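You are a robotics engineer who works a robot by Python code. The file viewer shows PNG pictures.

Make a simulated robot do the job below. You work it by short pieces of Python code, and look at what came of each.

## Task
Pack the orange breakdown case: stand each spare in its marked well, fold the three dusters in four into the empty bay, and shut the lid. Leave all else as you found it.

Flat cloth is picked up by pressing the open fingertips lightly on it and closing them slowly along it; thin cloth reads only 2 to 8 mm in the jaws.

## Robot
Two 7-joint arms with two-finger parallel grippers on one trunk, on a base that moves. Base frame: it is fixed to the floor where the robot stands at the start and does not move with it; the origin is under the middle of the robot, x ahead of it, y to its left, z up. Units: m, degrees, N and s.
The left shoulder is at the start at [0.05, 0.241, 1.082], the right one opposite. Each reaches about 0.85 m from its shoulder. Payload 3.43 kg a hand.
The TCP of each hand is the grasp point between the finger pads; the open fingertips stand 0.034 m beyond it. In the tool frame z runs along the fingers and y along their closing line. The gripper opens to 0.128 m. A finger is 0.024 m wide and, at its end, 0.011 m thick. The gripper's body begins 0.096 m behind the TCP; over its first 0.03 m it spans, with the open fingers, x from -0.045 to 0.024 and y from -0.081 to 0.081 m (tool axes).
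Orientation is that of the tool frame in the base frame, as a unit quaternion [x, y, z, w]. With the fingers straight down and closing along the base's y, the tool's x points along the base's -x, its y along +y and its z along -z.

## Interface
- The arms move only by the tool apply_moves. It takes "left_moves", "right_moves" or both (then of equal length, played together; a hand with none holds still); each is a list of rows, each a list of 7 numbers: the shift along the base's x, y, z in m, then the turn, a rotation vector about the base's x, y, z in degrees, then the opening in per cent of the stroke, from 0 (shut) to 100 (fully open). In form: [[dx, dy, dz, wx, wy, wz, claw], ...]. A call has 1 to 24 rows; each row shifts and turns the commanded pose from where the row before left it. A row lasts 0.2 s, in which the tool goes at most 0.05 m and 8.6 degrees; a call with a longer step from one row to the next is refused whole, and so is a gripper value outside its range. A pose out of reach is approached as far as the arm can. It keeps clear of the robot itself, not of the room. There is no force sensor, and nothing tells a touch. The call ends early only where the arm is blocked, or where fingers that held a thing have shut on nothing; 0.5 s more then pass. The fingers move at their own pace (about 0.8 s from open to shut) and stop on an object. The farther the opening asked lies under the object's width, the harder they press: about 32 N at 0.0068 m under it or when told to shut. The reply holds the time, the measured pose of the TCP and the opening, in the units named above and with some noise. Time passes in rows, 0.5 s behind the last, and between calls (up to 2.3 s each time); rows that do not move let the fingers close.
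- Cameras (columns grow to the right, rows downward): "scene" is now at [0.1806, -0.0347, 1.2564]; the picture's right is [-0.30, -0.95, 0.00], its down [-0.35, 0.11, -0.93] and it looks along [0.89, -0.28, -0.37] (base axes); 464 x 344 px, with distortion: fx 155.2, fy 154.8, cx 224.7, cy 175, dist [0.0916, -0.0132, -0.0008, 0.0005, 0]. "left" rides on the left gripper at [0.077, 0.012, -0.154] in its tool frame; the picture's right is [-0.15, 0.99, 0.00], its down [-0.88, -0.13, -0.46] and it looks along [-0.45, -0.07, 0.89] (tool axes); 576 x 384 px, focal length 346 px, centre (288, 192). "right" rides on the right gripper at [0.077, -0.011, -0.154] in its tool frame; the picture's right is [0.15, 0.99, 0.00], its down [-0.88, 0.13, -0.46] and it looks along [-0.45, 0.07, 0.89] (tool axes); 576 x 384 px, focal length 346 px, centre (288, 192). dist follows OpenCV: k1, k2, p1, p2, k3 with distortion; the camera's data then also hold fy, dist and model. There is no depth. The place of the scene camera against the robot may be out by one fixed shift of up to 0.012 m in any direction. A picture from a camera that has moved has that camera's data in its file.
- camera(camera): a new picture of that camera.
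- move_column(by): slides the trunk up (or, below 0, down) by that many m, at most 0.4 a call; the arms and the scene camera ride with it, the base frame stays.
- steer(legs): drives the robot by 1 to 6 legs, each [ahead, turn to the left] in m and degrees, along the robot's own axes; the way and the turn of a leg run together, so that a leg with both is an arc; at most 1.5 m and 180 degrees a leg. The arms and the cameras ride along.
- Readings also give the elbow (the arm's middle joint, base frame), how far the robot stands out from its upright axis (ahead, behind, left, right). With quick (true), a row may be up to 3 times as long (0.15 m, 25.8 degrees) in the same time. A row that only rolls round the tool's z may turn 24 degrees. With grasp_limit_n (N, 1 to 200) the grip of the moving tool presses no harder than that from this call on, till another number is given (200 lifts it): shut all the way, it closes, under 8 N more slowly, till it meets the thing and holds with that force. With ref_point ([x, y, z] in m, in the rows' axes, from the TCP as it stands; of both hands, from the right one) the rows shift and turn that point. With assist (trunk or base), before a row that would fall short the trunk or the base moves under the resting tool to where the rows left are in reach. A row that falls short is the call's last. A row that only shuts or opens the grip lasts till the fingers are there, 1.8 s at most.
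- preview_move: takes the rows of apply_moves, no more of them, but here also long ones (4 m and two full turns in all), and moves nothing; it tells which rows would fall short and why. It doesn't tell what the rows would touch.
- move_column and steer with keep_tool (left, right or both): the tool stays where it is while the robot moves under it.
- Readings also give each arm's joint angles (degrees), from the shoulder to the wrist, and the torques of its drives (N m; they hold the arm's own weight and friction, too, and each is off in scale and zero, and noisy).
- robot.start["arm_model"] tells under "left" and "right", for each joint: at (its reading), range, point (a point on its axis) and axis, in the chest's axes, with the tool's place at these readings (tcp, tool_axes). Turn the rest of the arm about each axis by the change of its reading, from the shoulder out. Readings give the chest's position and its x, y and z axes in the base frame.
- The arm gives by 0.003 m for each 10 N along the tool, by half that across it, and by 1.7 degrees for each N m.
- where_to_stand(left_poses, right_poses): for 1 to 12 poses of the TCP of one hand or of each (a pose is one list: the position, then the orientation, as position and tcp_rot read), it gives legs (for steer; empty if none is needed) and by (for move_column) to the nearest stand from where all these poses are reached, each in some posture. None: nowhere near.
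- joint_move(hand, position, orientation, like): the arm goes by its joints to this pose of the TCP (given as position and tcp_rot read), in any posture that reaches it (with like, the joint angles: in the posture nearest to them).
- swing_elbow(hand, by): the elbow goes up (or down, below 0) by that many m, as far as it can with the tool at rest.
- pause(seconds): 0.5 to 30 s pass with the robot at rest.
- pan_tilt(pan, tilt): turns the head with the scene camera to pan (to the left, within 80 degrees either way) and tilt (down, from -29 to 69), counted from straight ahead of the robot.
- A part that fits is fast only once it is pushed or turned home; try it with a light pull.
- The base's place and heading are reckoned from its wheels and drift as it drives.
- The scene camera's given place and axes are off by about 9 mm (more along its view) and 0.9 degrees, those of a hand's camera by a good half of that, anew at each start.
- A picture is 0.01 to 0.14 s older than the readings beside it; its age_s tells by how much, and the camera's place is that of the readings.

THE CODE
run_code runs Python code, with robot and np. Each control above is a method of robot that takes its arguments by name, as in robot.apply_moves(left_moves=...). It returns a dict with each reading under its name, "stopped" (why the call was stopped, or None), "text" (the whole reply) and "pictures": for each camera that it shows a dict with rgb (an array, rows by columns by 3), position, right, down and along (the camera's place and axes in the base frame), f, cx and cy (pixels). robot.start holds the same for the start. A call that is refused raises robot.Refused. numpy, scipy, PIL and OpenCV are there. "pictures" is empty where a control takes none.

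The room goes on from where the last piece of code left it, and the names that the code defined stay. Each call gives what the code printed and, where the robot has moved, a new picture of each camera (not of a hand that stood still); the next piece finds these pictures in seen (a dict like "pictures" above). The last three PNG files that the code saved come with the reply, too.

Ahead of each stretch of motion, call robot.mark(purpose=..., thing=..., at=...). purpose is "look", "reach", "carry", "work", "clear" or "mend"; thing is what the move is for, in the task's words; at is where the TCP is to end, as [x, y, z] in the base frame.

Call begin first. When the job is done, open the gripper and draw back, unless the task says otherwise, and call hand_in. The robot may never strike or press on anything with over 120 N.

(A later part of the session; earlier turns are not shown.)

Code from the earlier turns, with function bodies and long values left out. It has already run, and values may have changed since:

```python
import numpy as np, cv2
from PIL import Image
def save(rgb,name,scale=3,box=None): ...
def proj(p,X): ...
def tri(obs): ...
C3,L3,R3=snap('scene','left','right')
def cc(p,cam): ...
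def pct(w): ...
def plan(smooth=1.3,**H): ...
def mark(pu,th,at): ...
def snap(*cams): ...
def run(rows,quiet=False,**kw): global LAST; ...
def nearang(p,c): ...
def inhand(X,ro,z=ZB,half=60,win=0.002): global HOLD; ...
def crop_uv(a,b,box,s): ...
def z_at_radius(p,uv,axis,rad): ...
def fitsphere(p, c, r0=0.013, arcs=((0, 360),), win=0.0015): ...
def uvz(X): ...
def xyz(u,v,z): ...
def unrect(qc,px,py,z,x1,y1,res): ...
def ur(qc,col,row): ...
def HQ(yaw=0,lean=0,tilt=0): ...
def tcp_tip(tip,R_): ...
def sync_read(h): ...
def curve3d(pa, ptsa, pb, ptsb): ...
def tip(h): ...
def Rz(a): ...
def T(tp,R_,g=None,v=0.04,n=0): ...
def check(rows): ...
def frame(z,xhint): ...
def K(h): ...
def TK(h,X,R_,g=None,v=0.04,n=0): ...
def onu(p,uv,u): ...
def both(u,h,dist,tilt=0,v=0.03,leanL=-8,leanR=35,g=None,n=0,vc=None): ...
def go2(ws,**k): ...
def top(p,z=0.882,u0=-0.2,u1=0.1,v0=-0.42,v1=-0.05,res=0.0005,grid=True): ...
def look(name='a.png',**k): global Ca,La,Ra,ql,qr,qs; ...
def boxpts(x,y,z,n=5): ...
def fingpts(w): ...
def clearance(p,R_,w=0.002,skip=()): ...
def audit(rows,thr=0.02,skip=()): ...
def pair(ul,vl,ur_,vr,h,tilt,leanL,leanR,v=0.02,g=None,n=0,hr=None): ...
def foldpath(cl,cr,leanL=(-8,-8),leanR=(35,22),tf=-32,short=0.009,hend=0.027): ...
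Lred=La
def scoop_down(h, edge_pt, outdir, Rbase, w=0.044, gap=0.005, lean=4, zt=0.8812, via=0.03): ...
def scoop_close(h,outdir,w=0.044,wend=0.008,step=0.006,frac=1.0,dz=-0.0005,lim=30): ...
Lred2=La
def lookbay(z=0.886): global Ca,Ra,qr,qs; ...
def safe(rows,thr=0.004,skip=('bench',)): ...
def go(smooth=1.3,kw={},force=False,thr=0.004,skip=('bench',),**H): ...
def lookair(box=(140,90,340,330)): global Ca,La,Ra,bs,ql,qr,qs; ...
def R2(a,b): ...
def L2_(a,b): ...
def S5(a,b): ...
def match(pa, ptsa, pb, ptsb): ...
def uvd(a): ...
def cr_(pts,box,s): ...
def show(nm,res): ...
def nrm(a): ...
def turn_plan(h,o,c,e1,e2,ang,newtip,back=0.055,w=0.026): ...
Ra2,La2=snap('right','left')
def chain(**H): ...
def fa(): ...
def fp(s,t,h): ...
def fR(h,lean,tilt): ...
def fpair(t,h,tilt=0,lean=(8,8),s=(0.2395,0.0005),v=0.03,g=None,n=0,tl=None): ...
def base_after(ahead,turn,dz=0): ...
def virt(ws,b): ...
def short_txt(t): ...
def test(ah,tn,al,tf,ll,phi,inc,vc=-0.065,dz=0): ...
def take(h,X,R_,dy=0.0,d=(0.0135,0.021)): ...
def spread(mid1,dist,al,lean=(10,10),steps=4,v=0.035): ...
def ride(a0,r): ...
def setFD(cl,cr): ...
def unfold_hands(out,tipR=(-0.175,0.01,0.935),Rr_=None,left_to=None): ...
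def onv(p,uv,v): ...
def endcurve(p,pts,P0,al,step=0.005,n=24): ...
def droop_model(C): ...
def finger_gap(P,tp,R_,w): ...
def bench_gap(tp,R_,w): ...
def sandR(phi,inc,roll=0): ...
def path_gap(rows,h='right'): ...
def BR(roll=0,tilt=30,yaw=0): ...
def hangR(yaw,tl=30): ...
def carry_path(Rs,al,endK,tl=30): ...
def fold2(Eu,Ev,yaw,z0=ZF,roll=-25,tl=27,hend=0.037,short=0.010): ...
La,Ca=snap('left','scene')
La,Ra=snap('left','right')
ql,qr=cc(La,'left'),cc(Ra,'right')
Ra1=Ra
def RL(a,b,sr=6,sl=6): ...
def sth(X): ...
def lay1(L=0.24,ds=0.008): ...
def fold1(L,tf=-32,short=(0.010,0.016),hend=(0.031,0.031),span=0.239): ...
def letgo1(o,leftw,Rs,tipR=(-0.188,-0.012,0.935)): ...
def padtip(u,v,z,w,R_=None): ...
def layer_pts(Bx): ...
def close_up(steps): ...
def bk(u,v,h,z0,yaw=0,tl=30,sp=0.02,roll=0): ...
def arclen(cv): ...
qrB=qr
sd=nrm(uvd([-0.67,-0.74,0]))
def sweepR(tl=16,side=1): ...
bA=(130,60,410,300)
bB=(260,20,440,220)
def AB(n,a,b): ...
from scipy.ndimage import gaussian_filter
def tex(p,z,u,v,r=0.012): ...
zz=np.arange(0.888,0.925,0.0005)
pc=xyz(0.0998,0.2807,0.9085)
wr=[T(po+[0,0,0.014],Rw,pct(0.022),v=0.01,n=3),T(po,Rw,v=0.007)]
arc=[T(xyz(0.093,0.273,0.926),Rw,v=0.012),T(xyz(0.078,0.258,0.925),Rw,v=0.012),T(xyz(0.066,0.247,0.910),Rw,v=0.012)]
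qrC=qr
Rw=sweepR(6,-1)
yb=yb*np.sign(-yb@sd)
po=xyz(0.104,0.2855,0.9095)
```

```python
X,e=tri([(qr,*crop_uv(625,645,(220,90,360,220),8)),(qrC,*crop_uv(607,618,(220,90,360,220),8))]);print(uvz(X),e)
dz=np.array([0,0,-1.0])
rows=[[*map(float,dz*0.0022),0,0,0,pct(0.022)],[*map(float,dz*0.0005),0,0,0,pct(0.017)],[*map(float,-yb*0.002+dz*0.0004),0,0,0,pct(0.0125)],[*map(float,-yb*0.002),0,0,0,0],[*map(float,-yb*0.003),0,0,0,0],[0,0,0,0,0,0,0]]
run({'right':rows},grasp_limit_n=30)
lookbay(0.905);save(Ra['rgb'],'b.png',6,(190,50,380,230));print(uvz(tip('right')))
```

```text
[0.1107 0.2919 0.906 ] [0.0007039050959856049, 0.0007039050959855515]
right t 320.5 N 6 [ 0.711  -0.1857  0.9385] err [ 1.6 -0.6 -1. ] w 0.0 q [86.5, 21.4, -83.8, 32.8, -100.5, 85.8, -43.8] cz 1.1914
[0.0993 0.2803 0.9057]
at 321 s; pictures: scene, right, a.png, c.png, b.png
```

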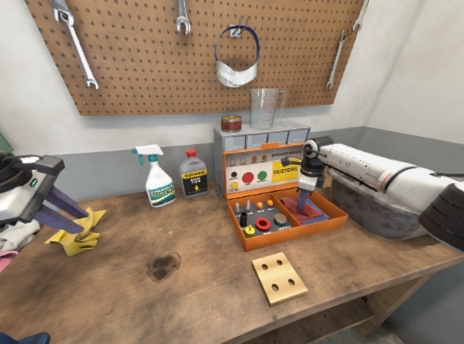

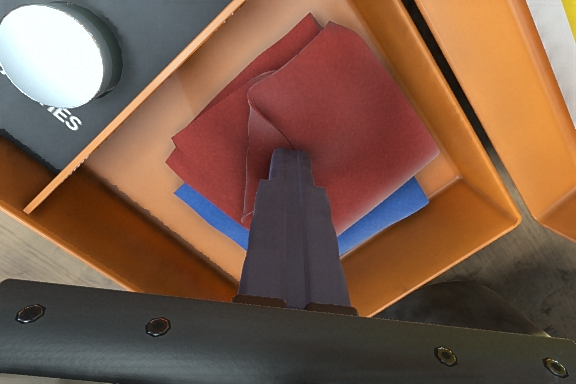

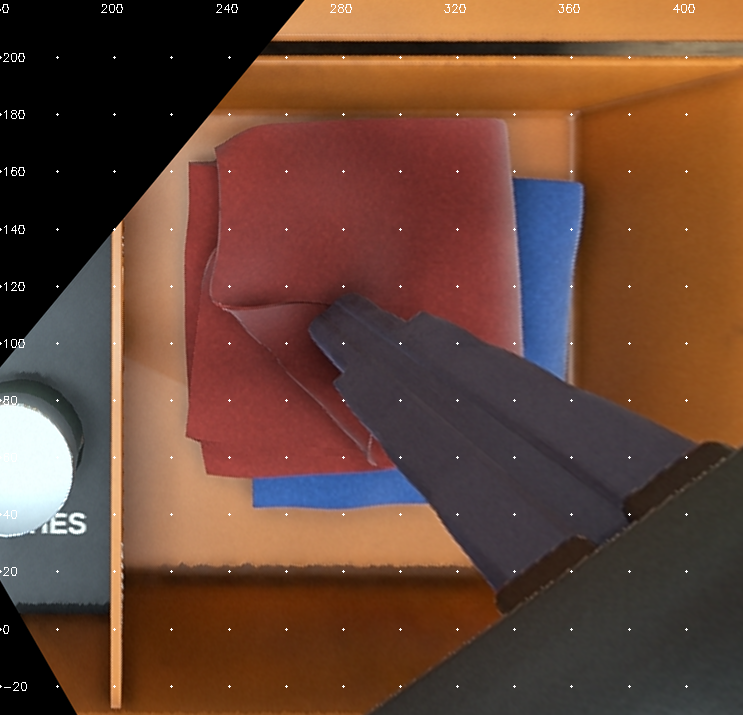

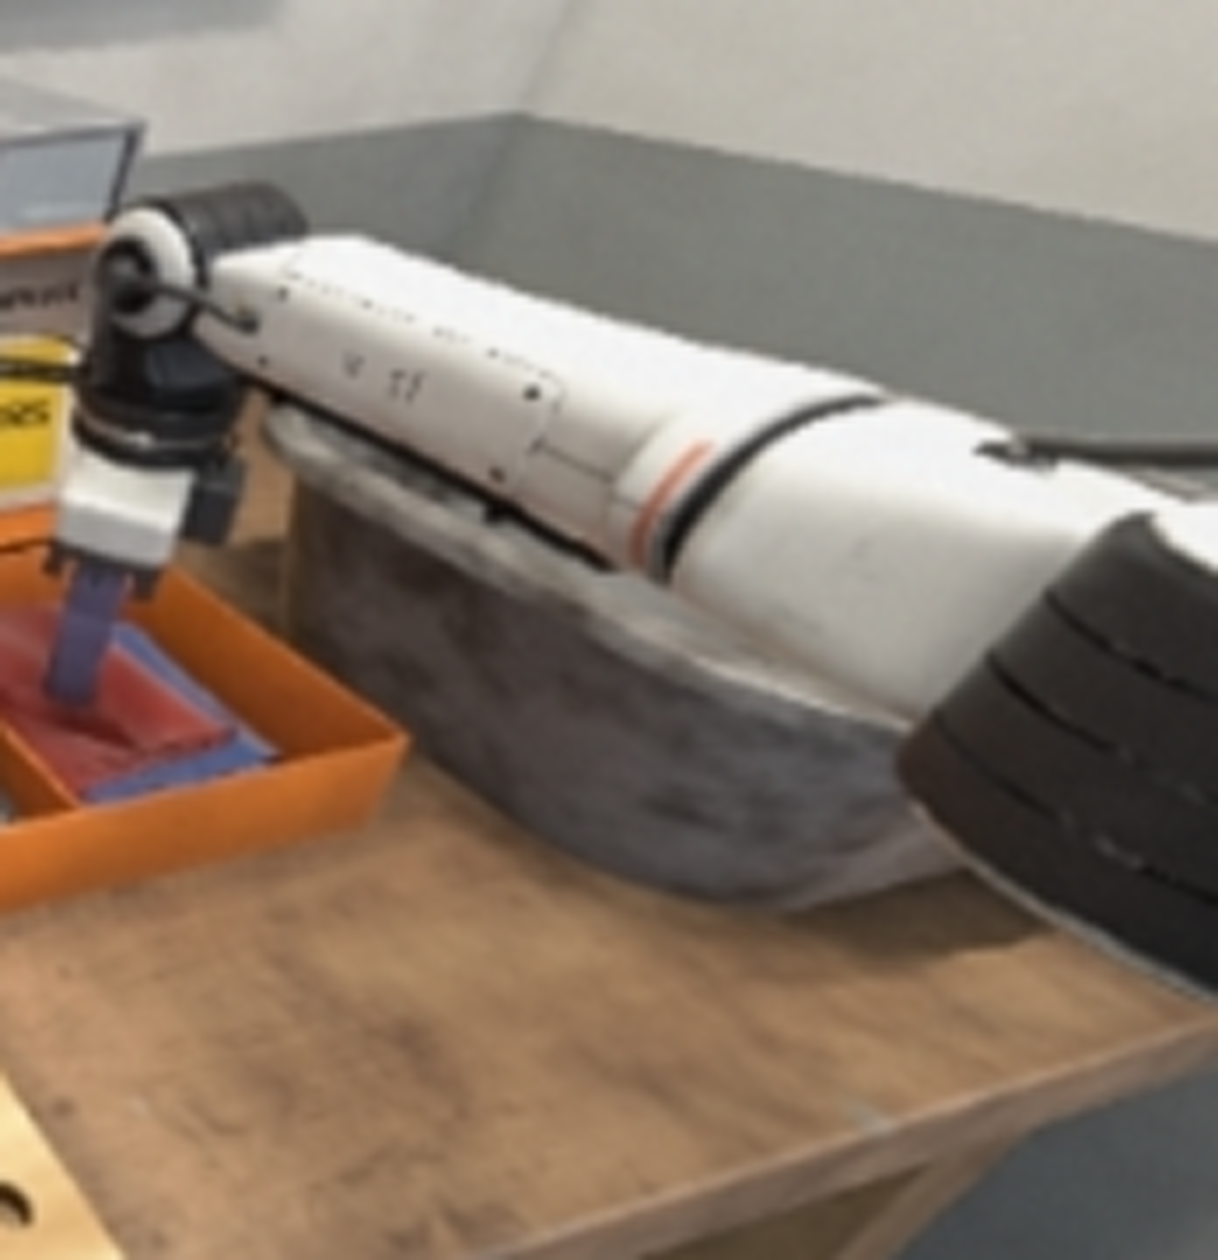

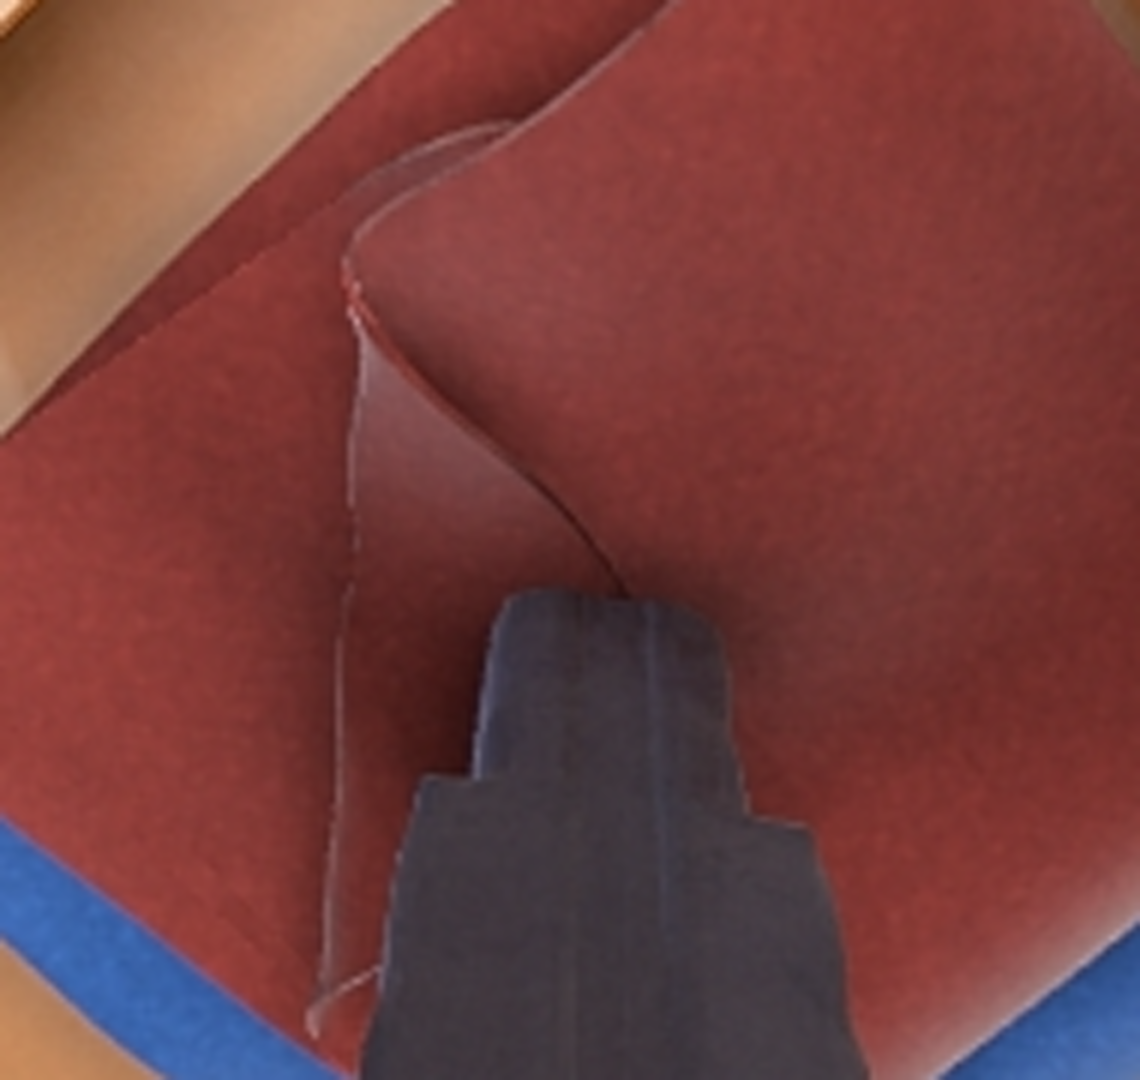

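```python
Rw=sweepR(12,-1);t0=xyz(0.1078,0.2896,0)
ps=t0-sd*0.021
go(right=[T(tip('right')+[0,0,0.02],None if False else sweepR(8,-1),v=0.015),T(ps+[0,0,0.926],Rw,v=0.015),T(ps+[0,0,0.9135],Rw,v=0.008)])
lookbay(0.905);save(Ra['rgb'],'b.png',6,(160,50,380,250))
```

```text
right t 322.3 N 7 [ 0.7292 -0.2097  0.9452] err [ 1.9 -0.5 -1.6] w 0.0 q [87.4, 18.7, -84.8, 26.5, -103.1, 81.2, -46.8] cz 1.1914
at 322 s; pictures: scene, right, a.png, c.png, b.png
```

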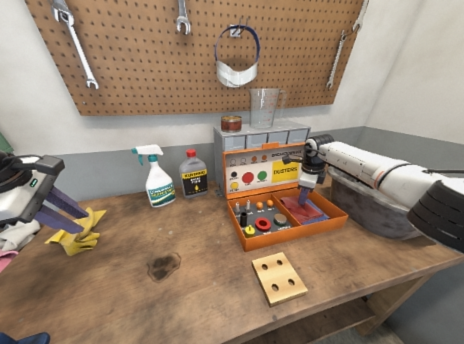

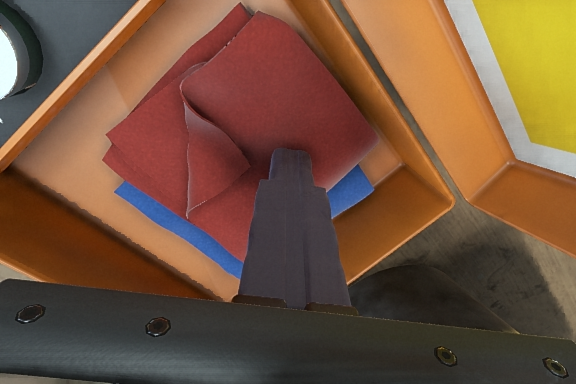

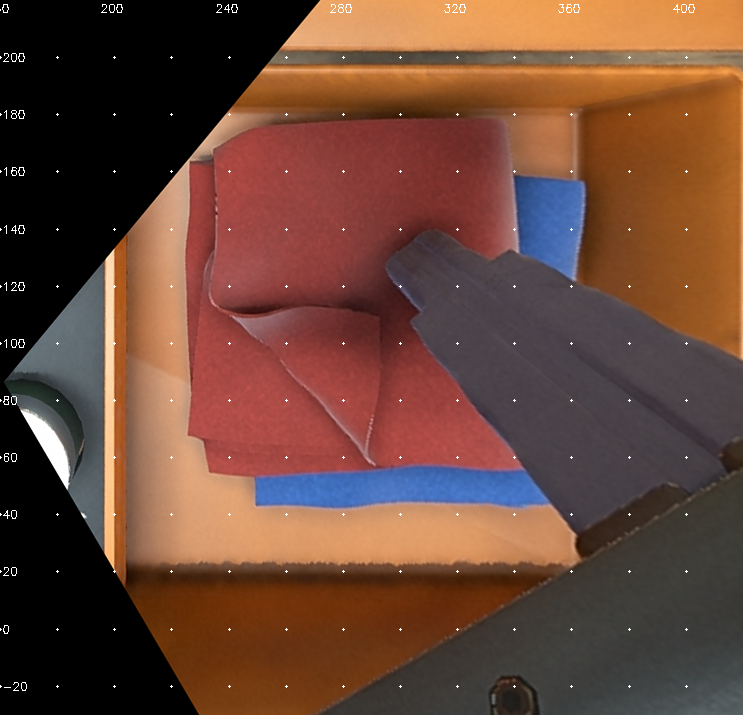

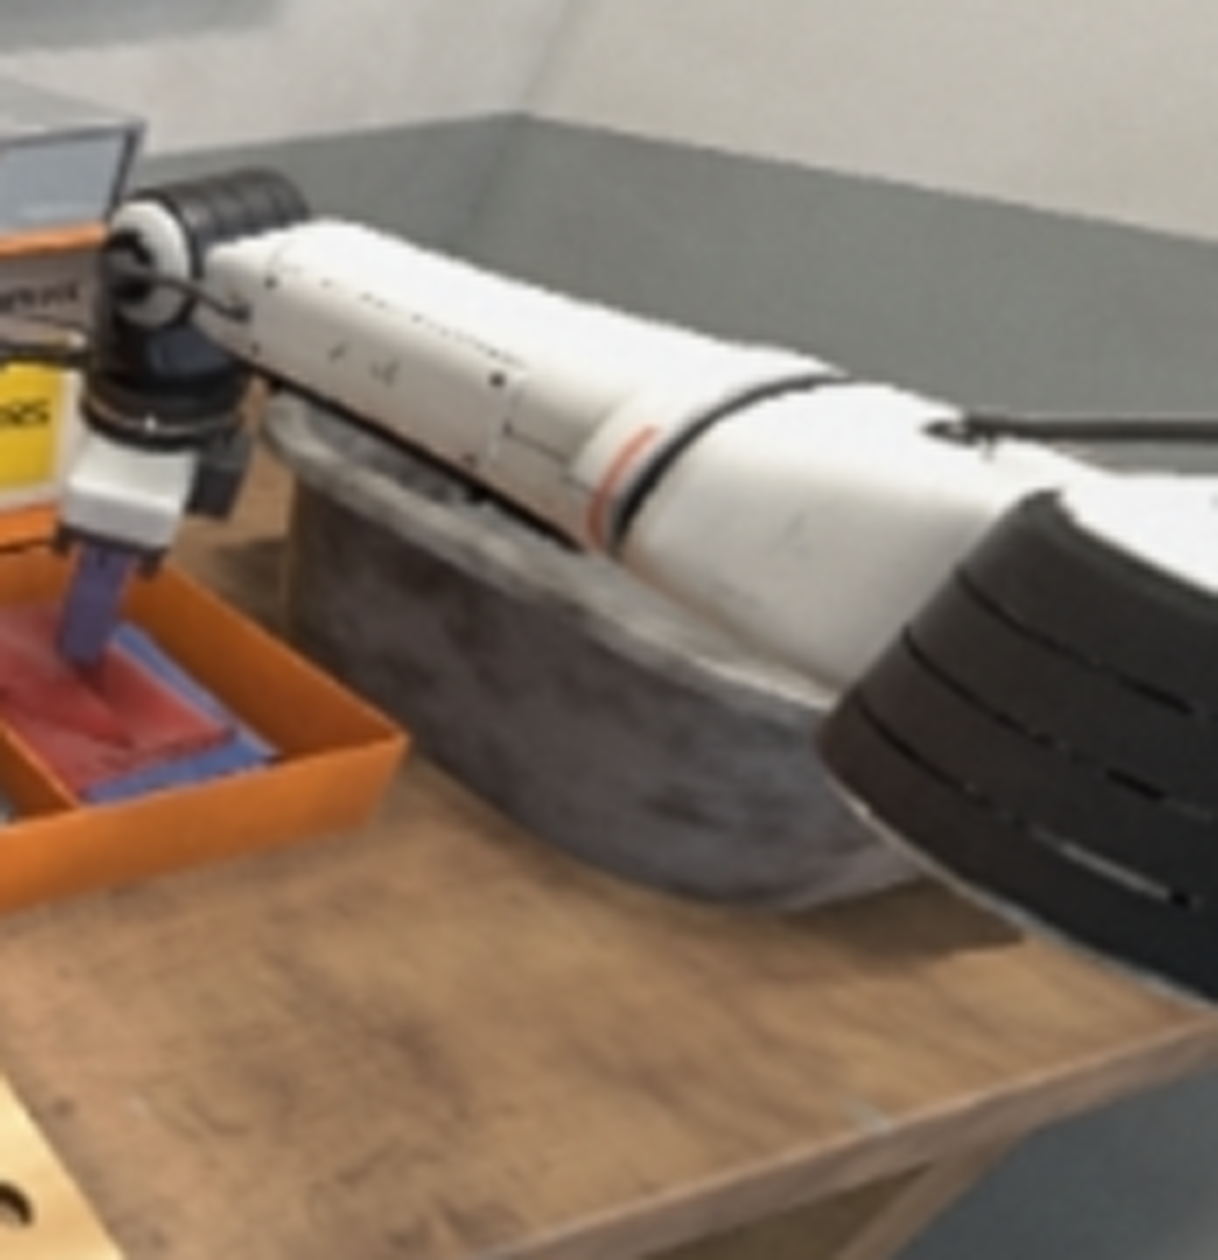

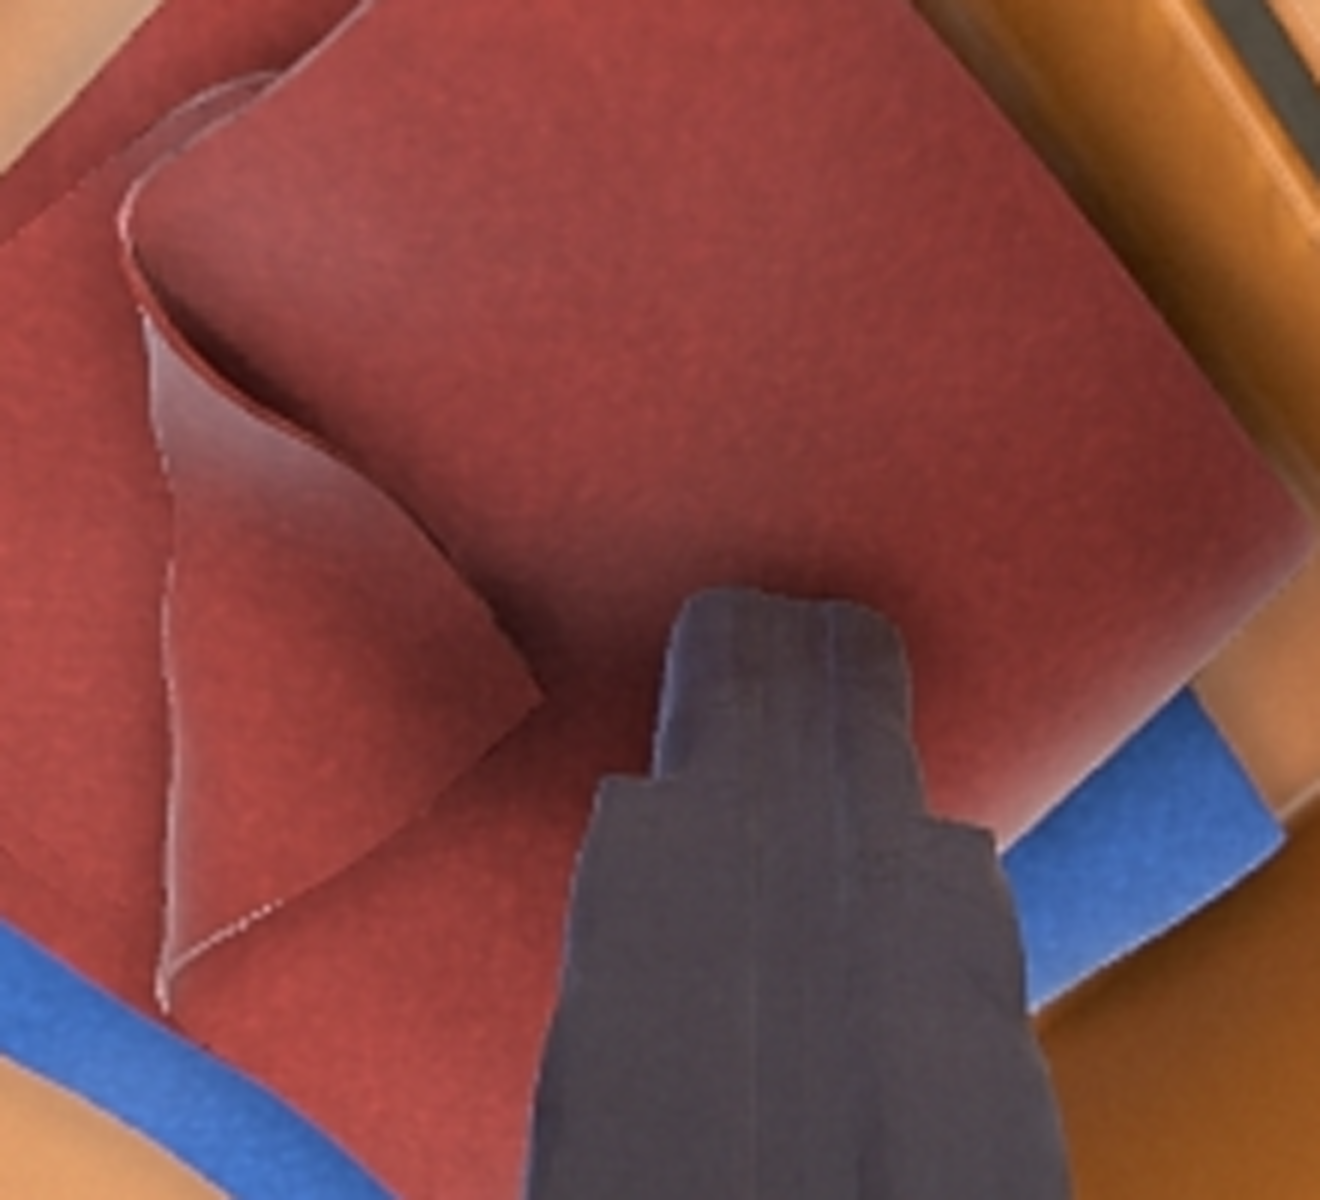

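```python
t0=xyz(0.1105,0.291,0)
mark('mend','red duster',tcp_tip(t0+sd*0.06+[0,0,0.906],Rw))
go(right=[T(t0-sd*0.016+[0,0,0.9085],Rw,v=0.006),T(t0+sd*0.0+[0,0,0.907],Rw,v=0.008),T(t0+sd*0.018+[0,0,0.9065],Rw,v=0.009)],smooth=1.0)
lookbay(0.905);save(Ra['rgb'],'b.png',6,(160,50,380,250));save(Ca['rgb'],'c.png',12,(270,180,350,240))
```

```text
right t 323.9 N 6 [ 0.708  -0.1796  0.9386] err [ 1.4 -0.  -1.2] w 0.0 q [86.0, 28.1, -85.8, 49.5, -104.3, 83.1, -33.2] cz 1.1914
at 324 s; pictures: scene, right, a.png, b.png, c.png
```

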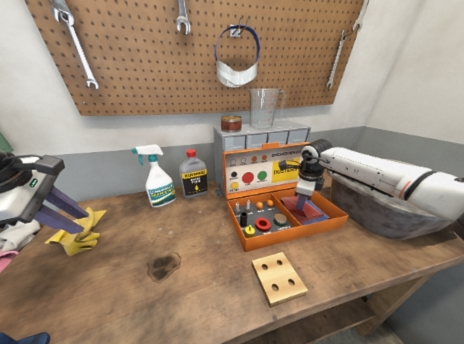

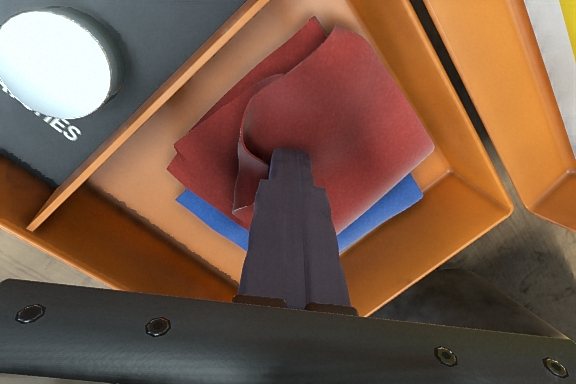

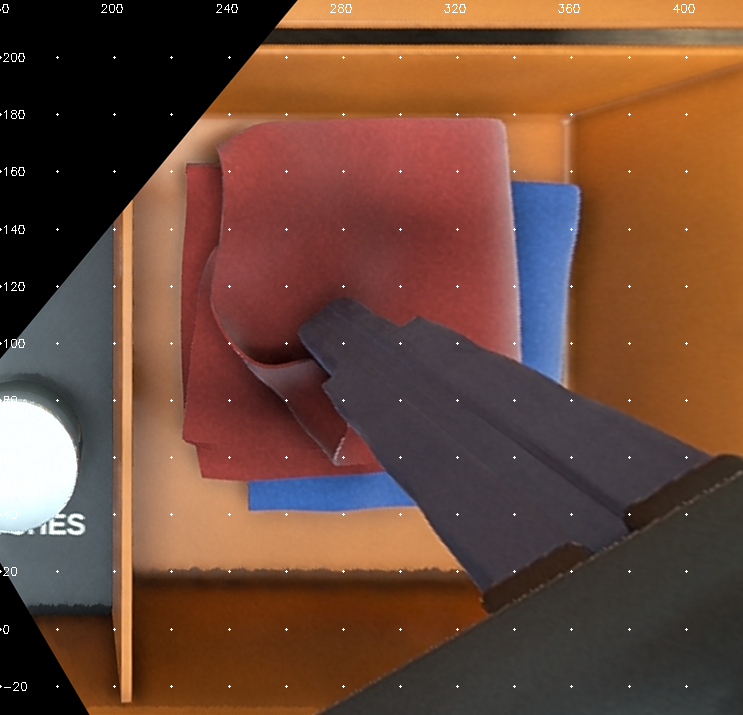

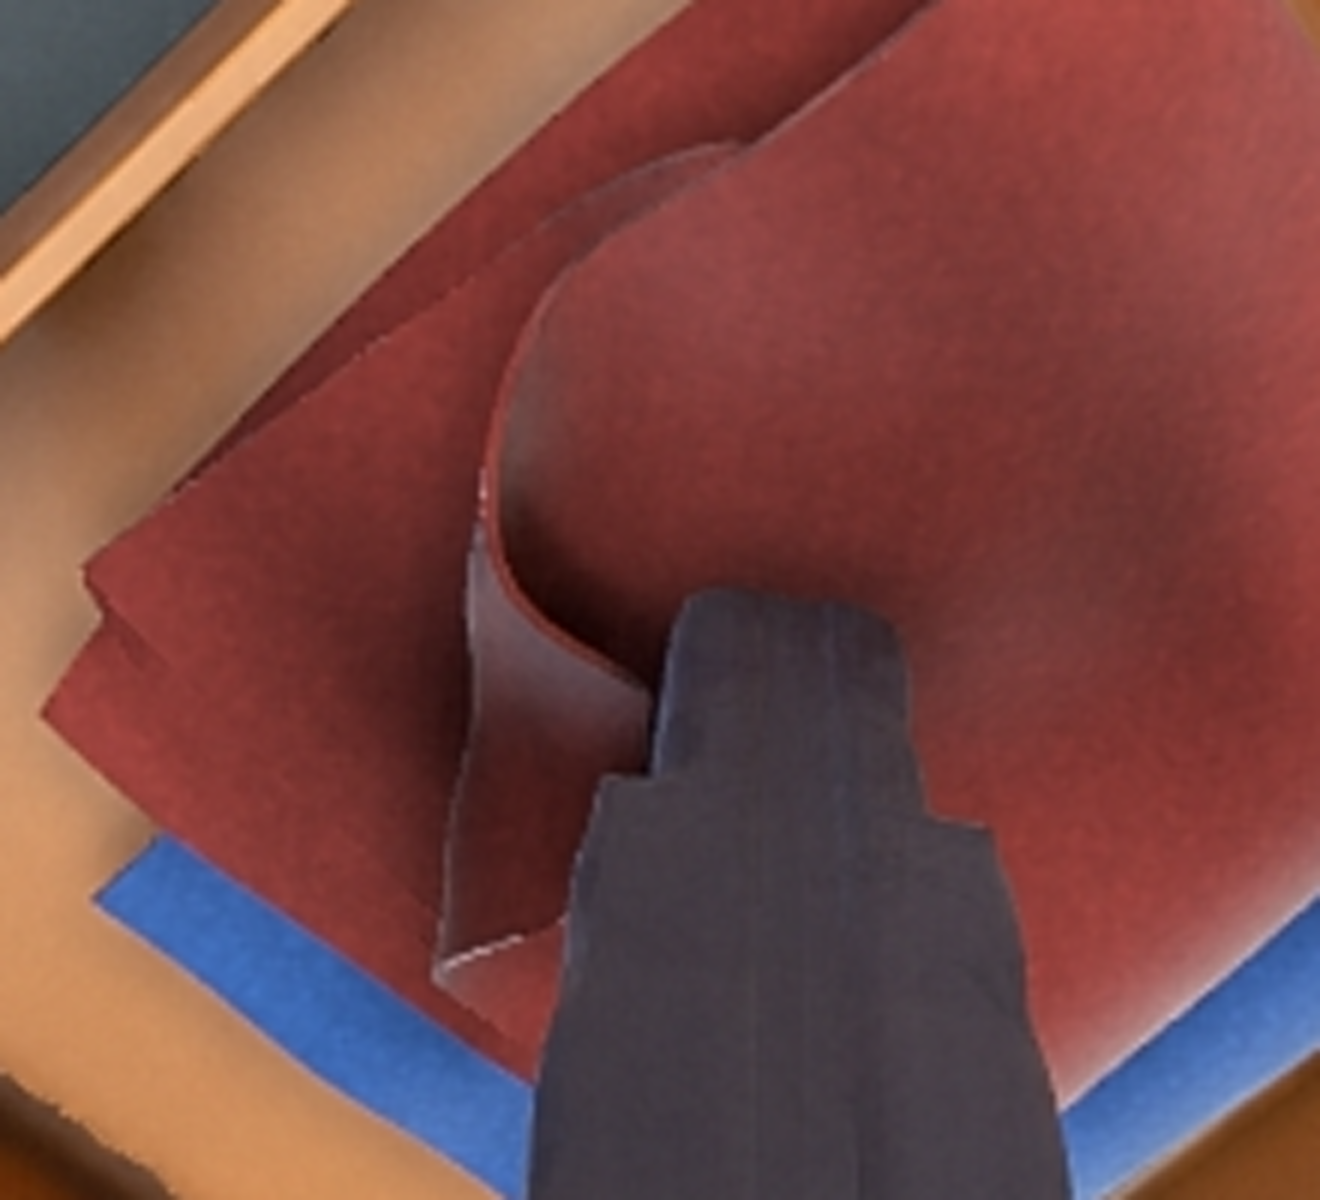

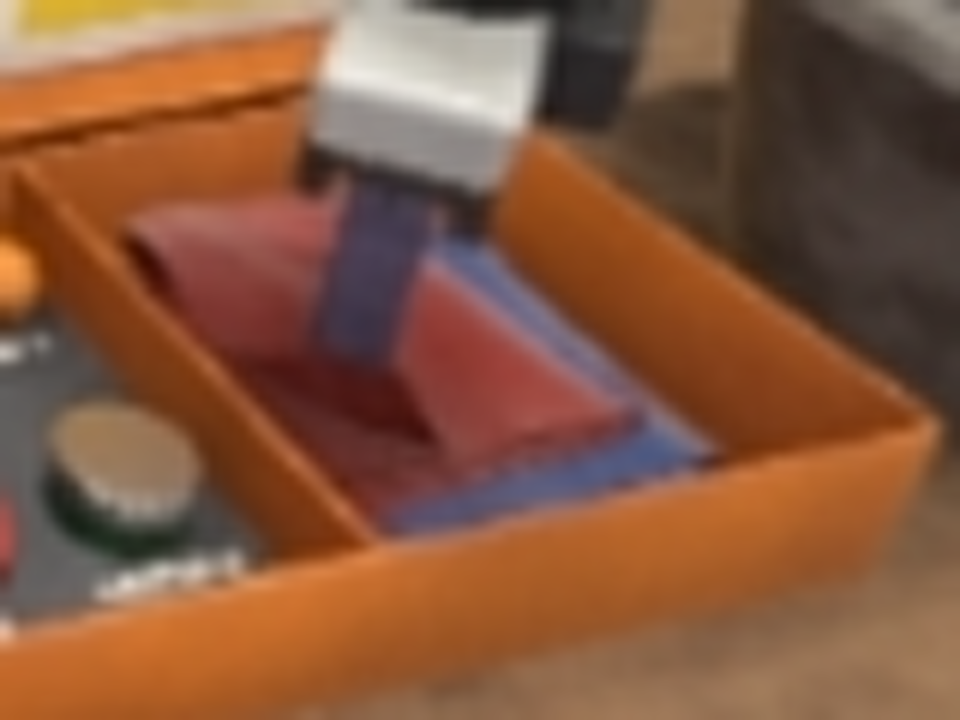

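```python
wr=[T(t0+sd*0.04+[0,0,0.9055],Rw,v=0.01),T(t0+sd*0.066+[0,0,0.904],Rw,v=0.01),T(t0+sd*0.072+[0,0,0.925],Rw,v=0.012),T(xyz(0.02,0.21,1.04),BR(-6,22,35),v=0.03)]
rows=plan(1.0,right=wr);print(check(rows));audit(rows,0.03)
go(right=wr,smooth=1.0)
lookbay(0.902);save(Ca['rgb'],'c.png',12,(270,180,350,240))
```

```text
every row is in reach
right 12 {'bench': (0.0218, 4), 'div': (0.0078, 6), 'spares2': (0.0246, 6)}
right t 326.9 N 12 [ 0.6279 -0.1142  1.0711] err [ 1.2 -0.6 -0.3] w 0.0 q [89.9, 54.0, -72.1, 91.6, -91.2, 85.1, -11.6] cz 1.1914
at 327 s; pictures: scene, right, a.png, b.png, c.png
```

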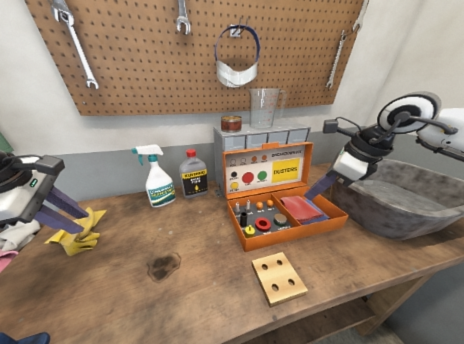

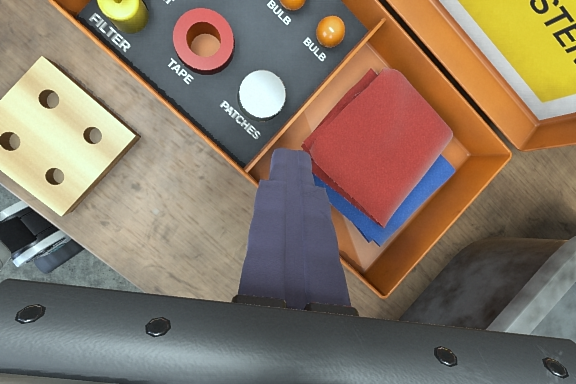

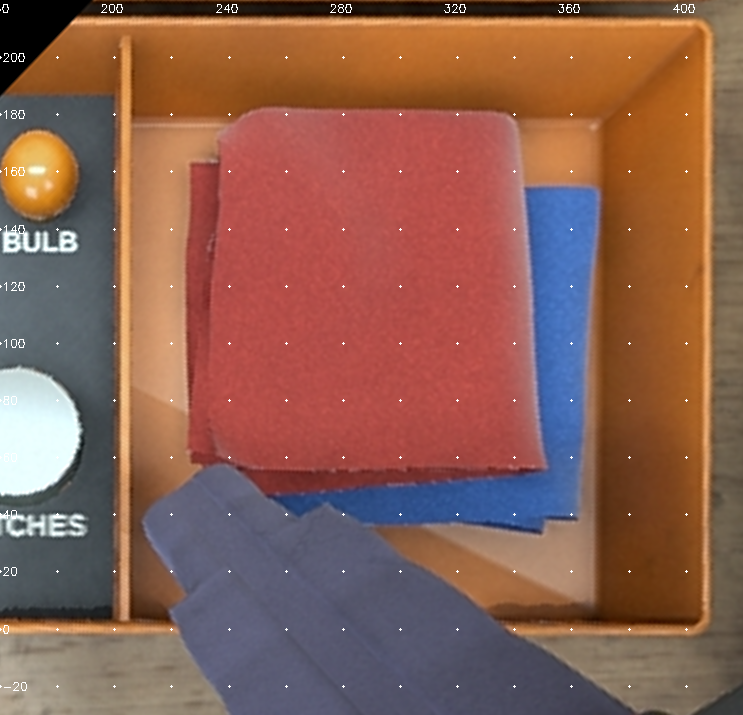

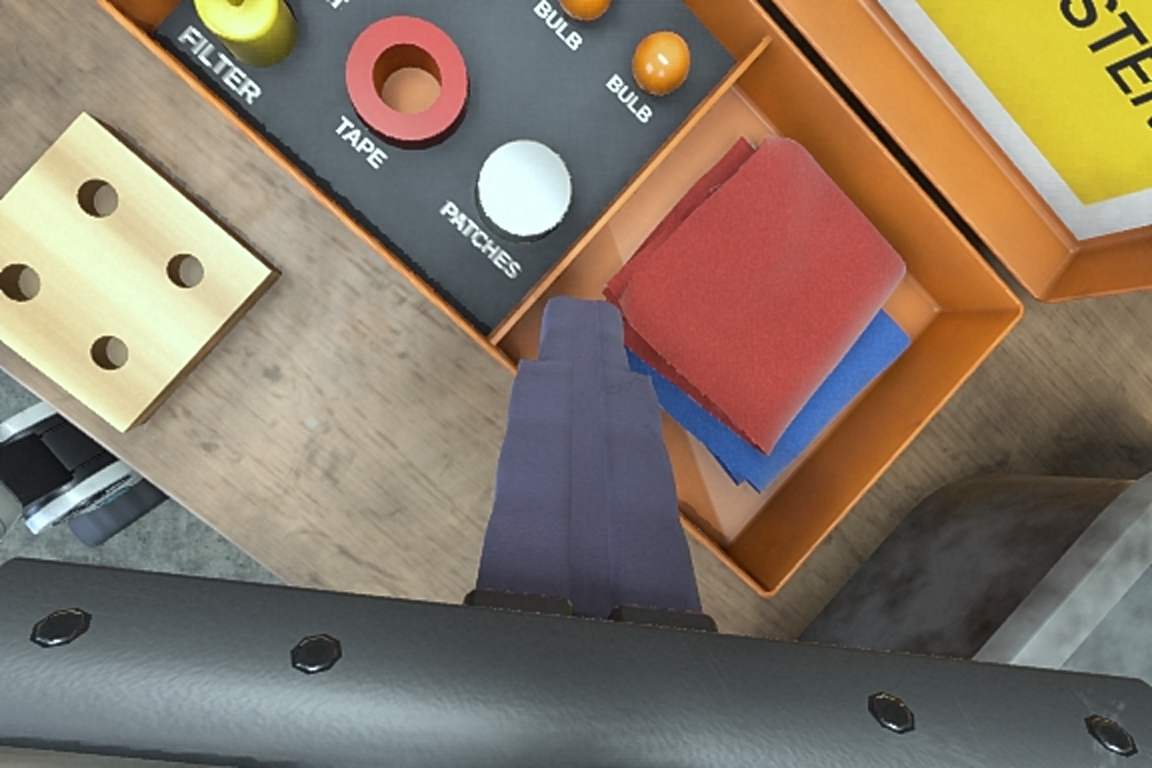

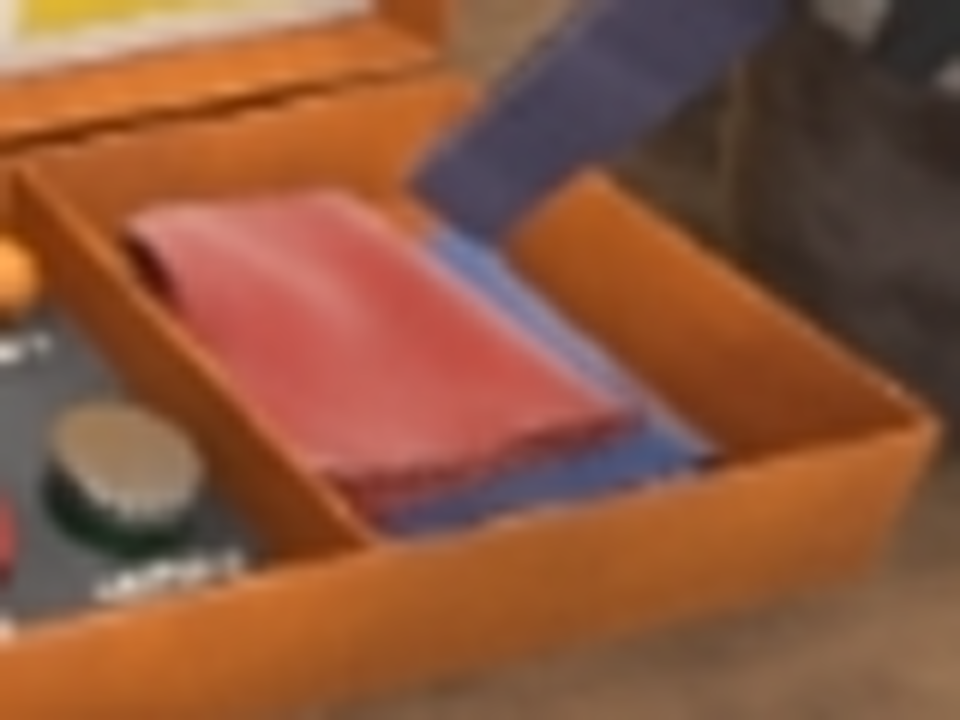

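```python
La,Ca=snap('left','scene');ql,qs=cc(La,'left'),cc(Ca,'scene')
kw=dict(z=0.884,u0=0.10,u1=0.40,v0=-0.64,v1=-0.40,res=0.0005)
cands=[]
for k,p in list(globals().items()):
    if isinstance(p,dict) and 'rgb' in p and p['rgb'].shape[0]==384:
        uv=proj(p,xyz(0.22,-0.52,0.885)[None])[0]
        if 0<uv[0]<576 and 0<uv[1]<320 and (xyz(0.22,-0.52,0.885)-p['position'])@p['along']>0: print(k,np.round(uvz(p['position']),3),uv.round());cands.append(k)
save(La['rgb'],'a.png',6,(140,130,340,300));save(Ca['rgb'],'c.png',12,(35,195,125,270))
```

```text
L0 [-0.298 -0.009  1.417] [554. 288.]
p [-0.111 -0.318  1.417] [427. 206.]
L2 [-0.2   -0.317  1.417] [426. 246.]
L3 [-0.111 -0.318  1.417] [427. 206.]
R3 [-0.138  0.034  1.389] [550. 277.]
Rc3 [-0.142  0.033  1.389] [549. 277.]
R3c [-0.142  0.033  1.389] [549. 277.]
L3c [-0.115 -0.317  1.417] [426. 209.]
q3 [-0.142  0.033  1.389] [549. 277.]
q2 [-0.229  0.034  1.389] [528. 310.]
q0 [-0.304 -0.011  1.418] [552. 291.]
ql2 [-0.203 -0.317  1.418] [424. 249.]
ql3 [-0.115 -0.317  1.417] [426. 209.]
La [ 0.05  -0.359  1.202] [259. 213.]
ql [ 0.05  -0.355  1.204] [258. 218.]
Lred [ 0.059 -0.288  1.189] [177. 271.]
Lred2 [ 0.059 -0.288  1.299] [200. 219.]
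Ra2 [-0.038  0.069  1.305] [417.  59.]
La2 [-0.03  -0.256  1.44 ] [179. 258.]
Ra1 [-0.038  0.069  1.305] [417.  59.]
qrA [-0.322  0.093  1.046] [431. 110.]
Lyel [ 0.05  -0.355  1.204] [258. 218.]
at 327 s; pictures: a.png, c.png
```

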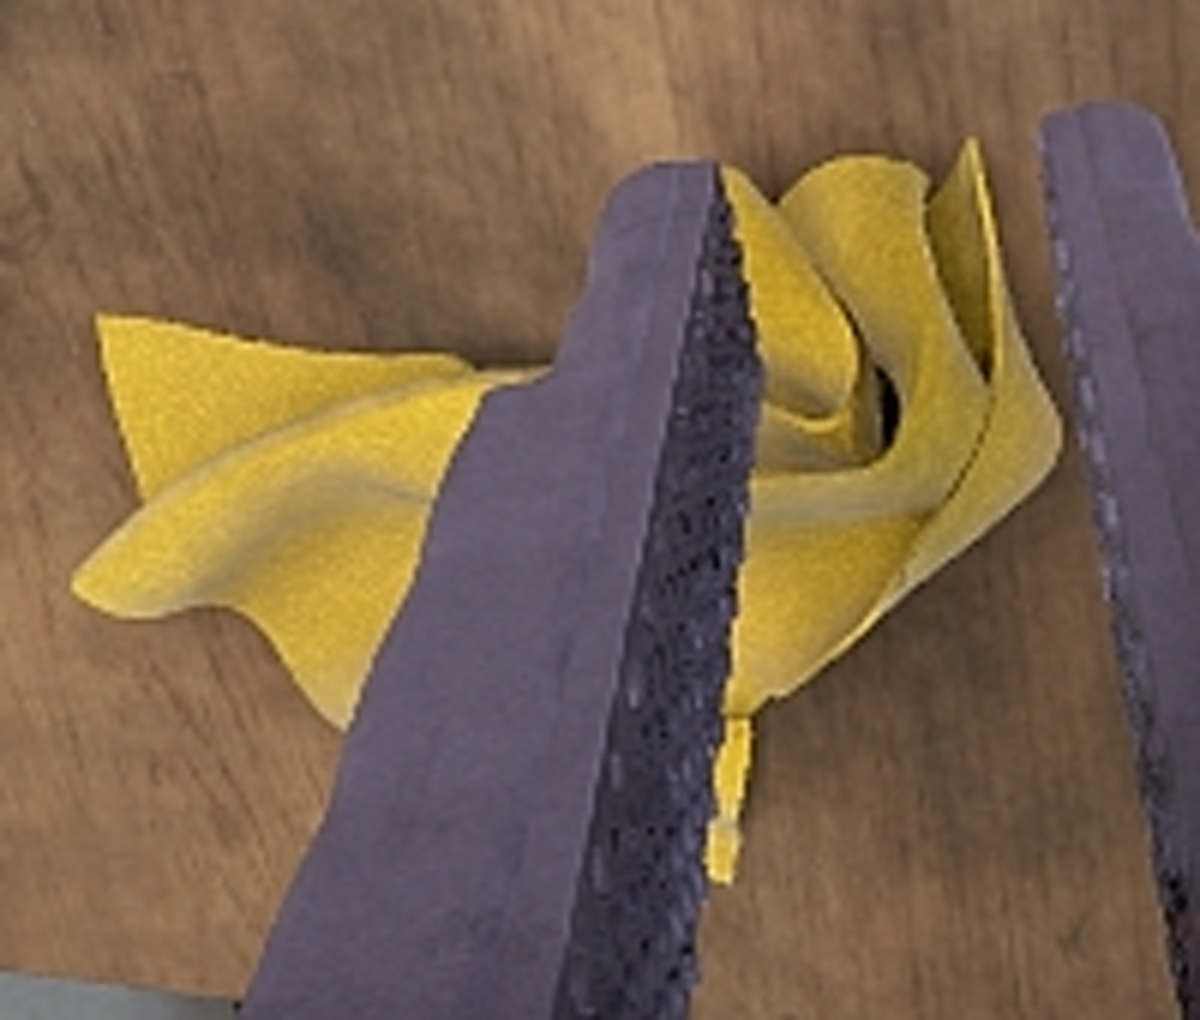

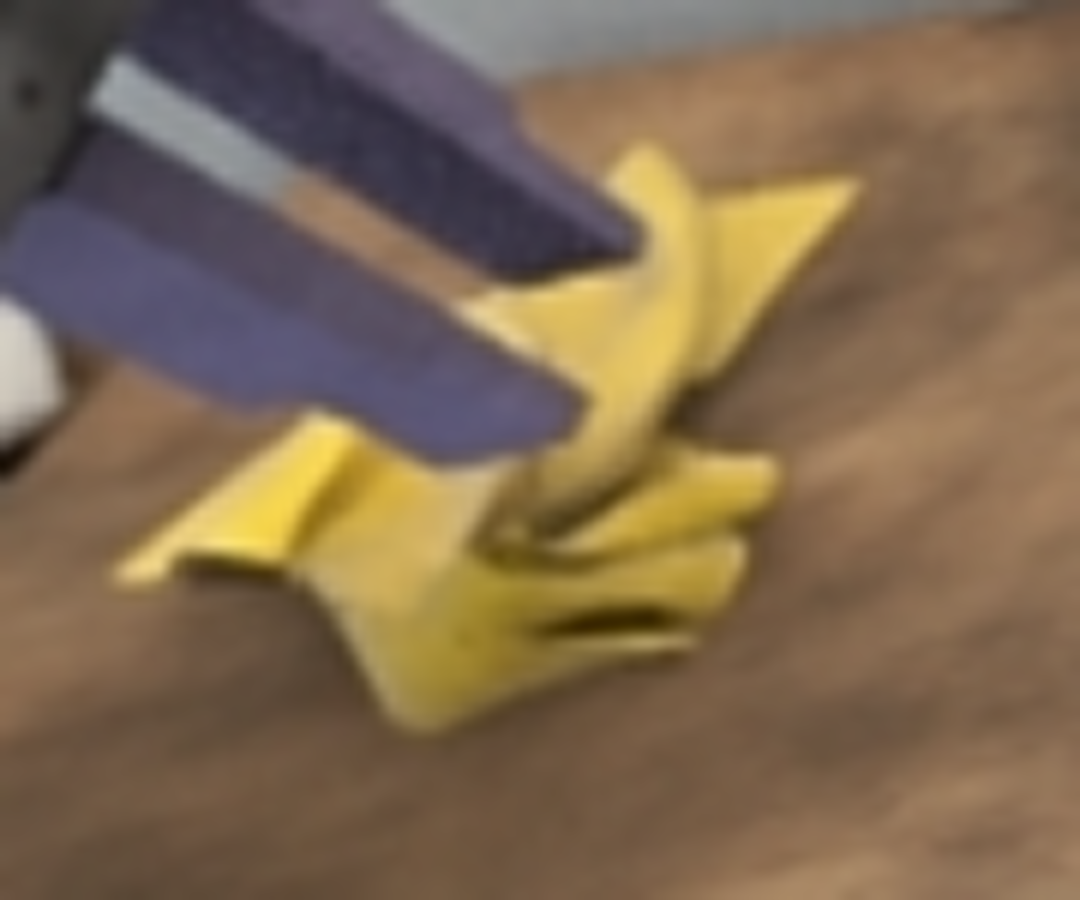

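```python
def zoom(p,X,r,s):
    c=proj(p,X[None])[0];b=(max(0,int(c[0]-r)),max(0,int(c[1]-r)));b=(b[0],b[1],min(576,b[0]+2*r),min(384,b[1]+2*r))
    im=np.zeros((2*r*s,2*r*s,3),np.uint8);q=cv2.resize(p['rgb'][b[1]:b[3],b[0]:b[2]],None,fx=s,fy=s,interpolation=cv2.INTER_CUBIC);im[:q.shape[0],:q.shape[1]]=q;return im,b
Xy=xyz(0.18,-0.48,0.89)
V={'Lred':cc(Lred,'left'),'Lred2':cc(Lred2,'left'),'La2':cc(La2,'left'),'Ra1':cc(Ra1,'right'),'ql':ql,'L3':cc(L3,'left')}
Z={k:zoom(p,Xy,40,7) for k,p in V.items()};print({k:z[1] for k,z in Z.items()})
ks=list(Z);Image.fromarray(np.vstack([np.hstack([Z[k][0] for k in ks[:2]]),np.hstack([Z[k][0] for k in ks[2:4]])])).save('a.png');Image.fromarray(np.hstack([Z[k][0] for k in ks[4:]])).save('b.png')
```

```text
{'Lred': (161, 204, 241, 284), 'Lred2': (180, 155, 260, 235), 'La2': (154, 199, 234, 279), 'Ra1': (360, 27, 440, 107), 'ql': (244, 146, 324, 226), 'L3': (364, 153, 444, 233)}
at 327 s; pictures: a.png, b.png
```

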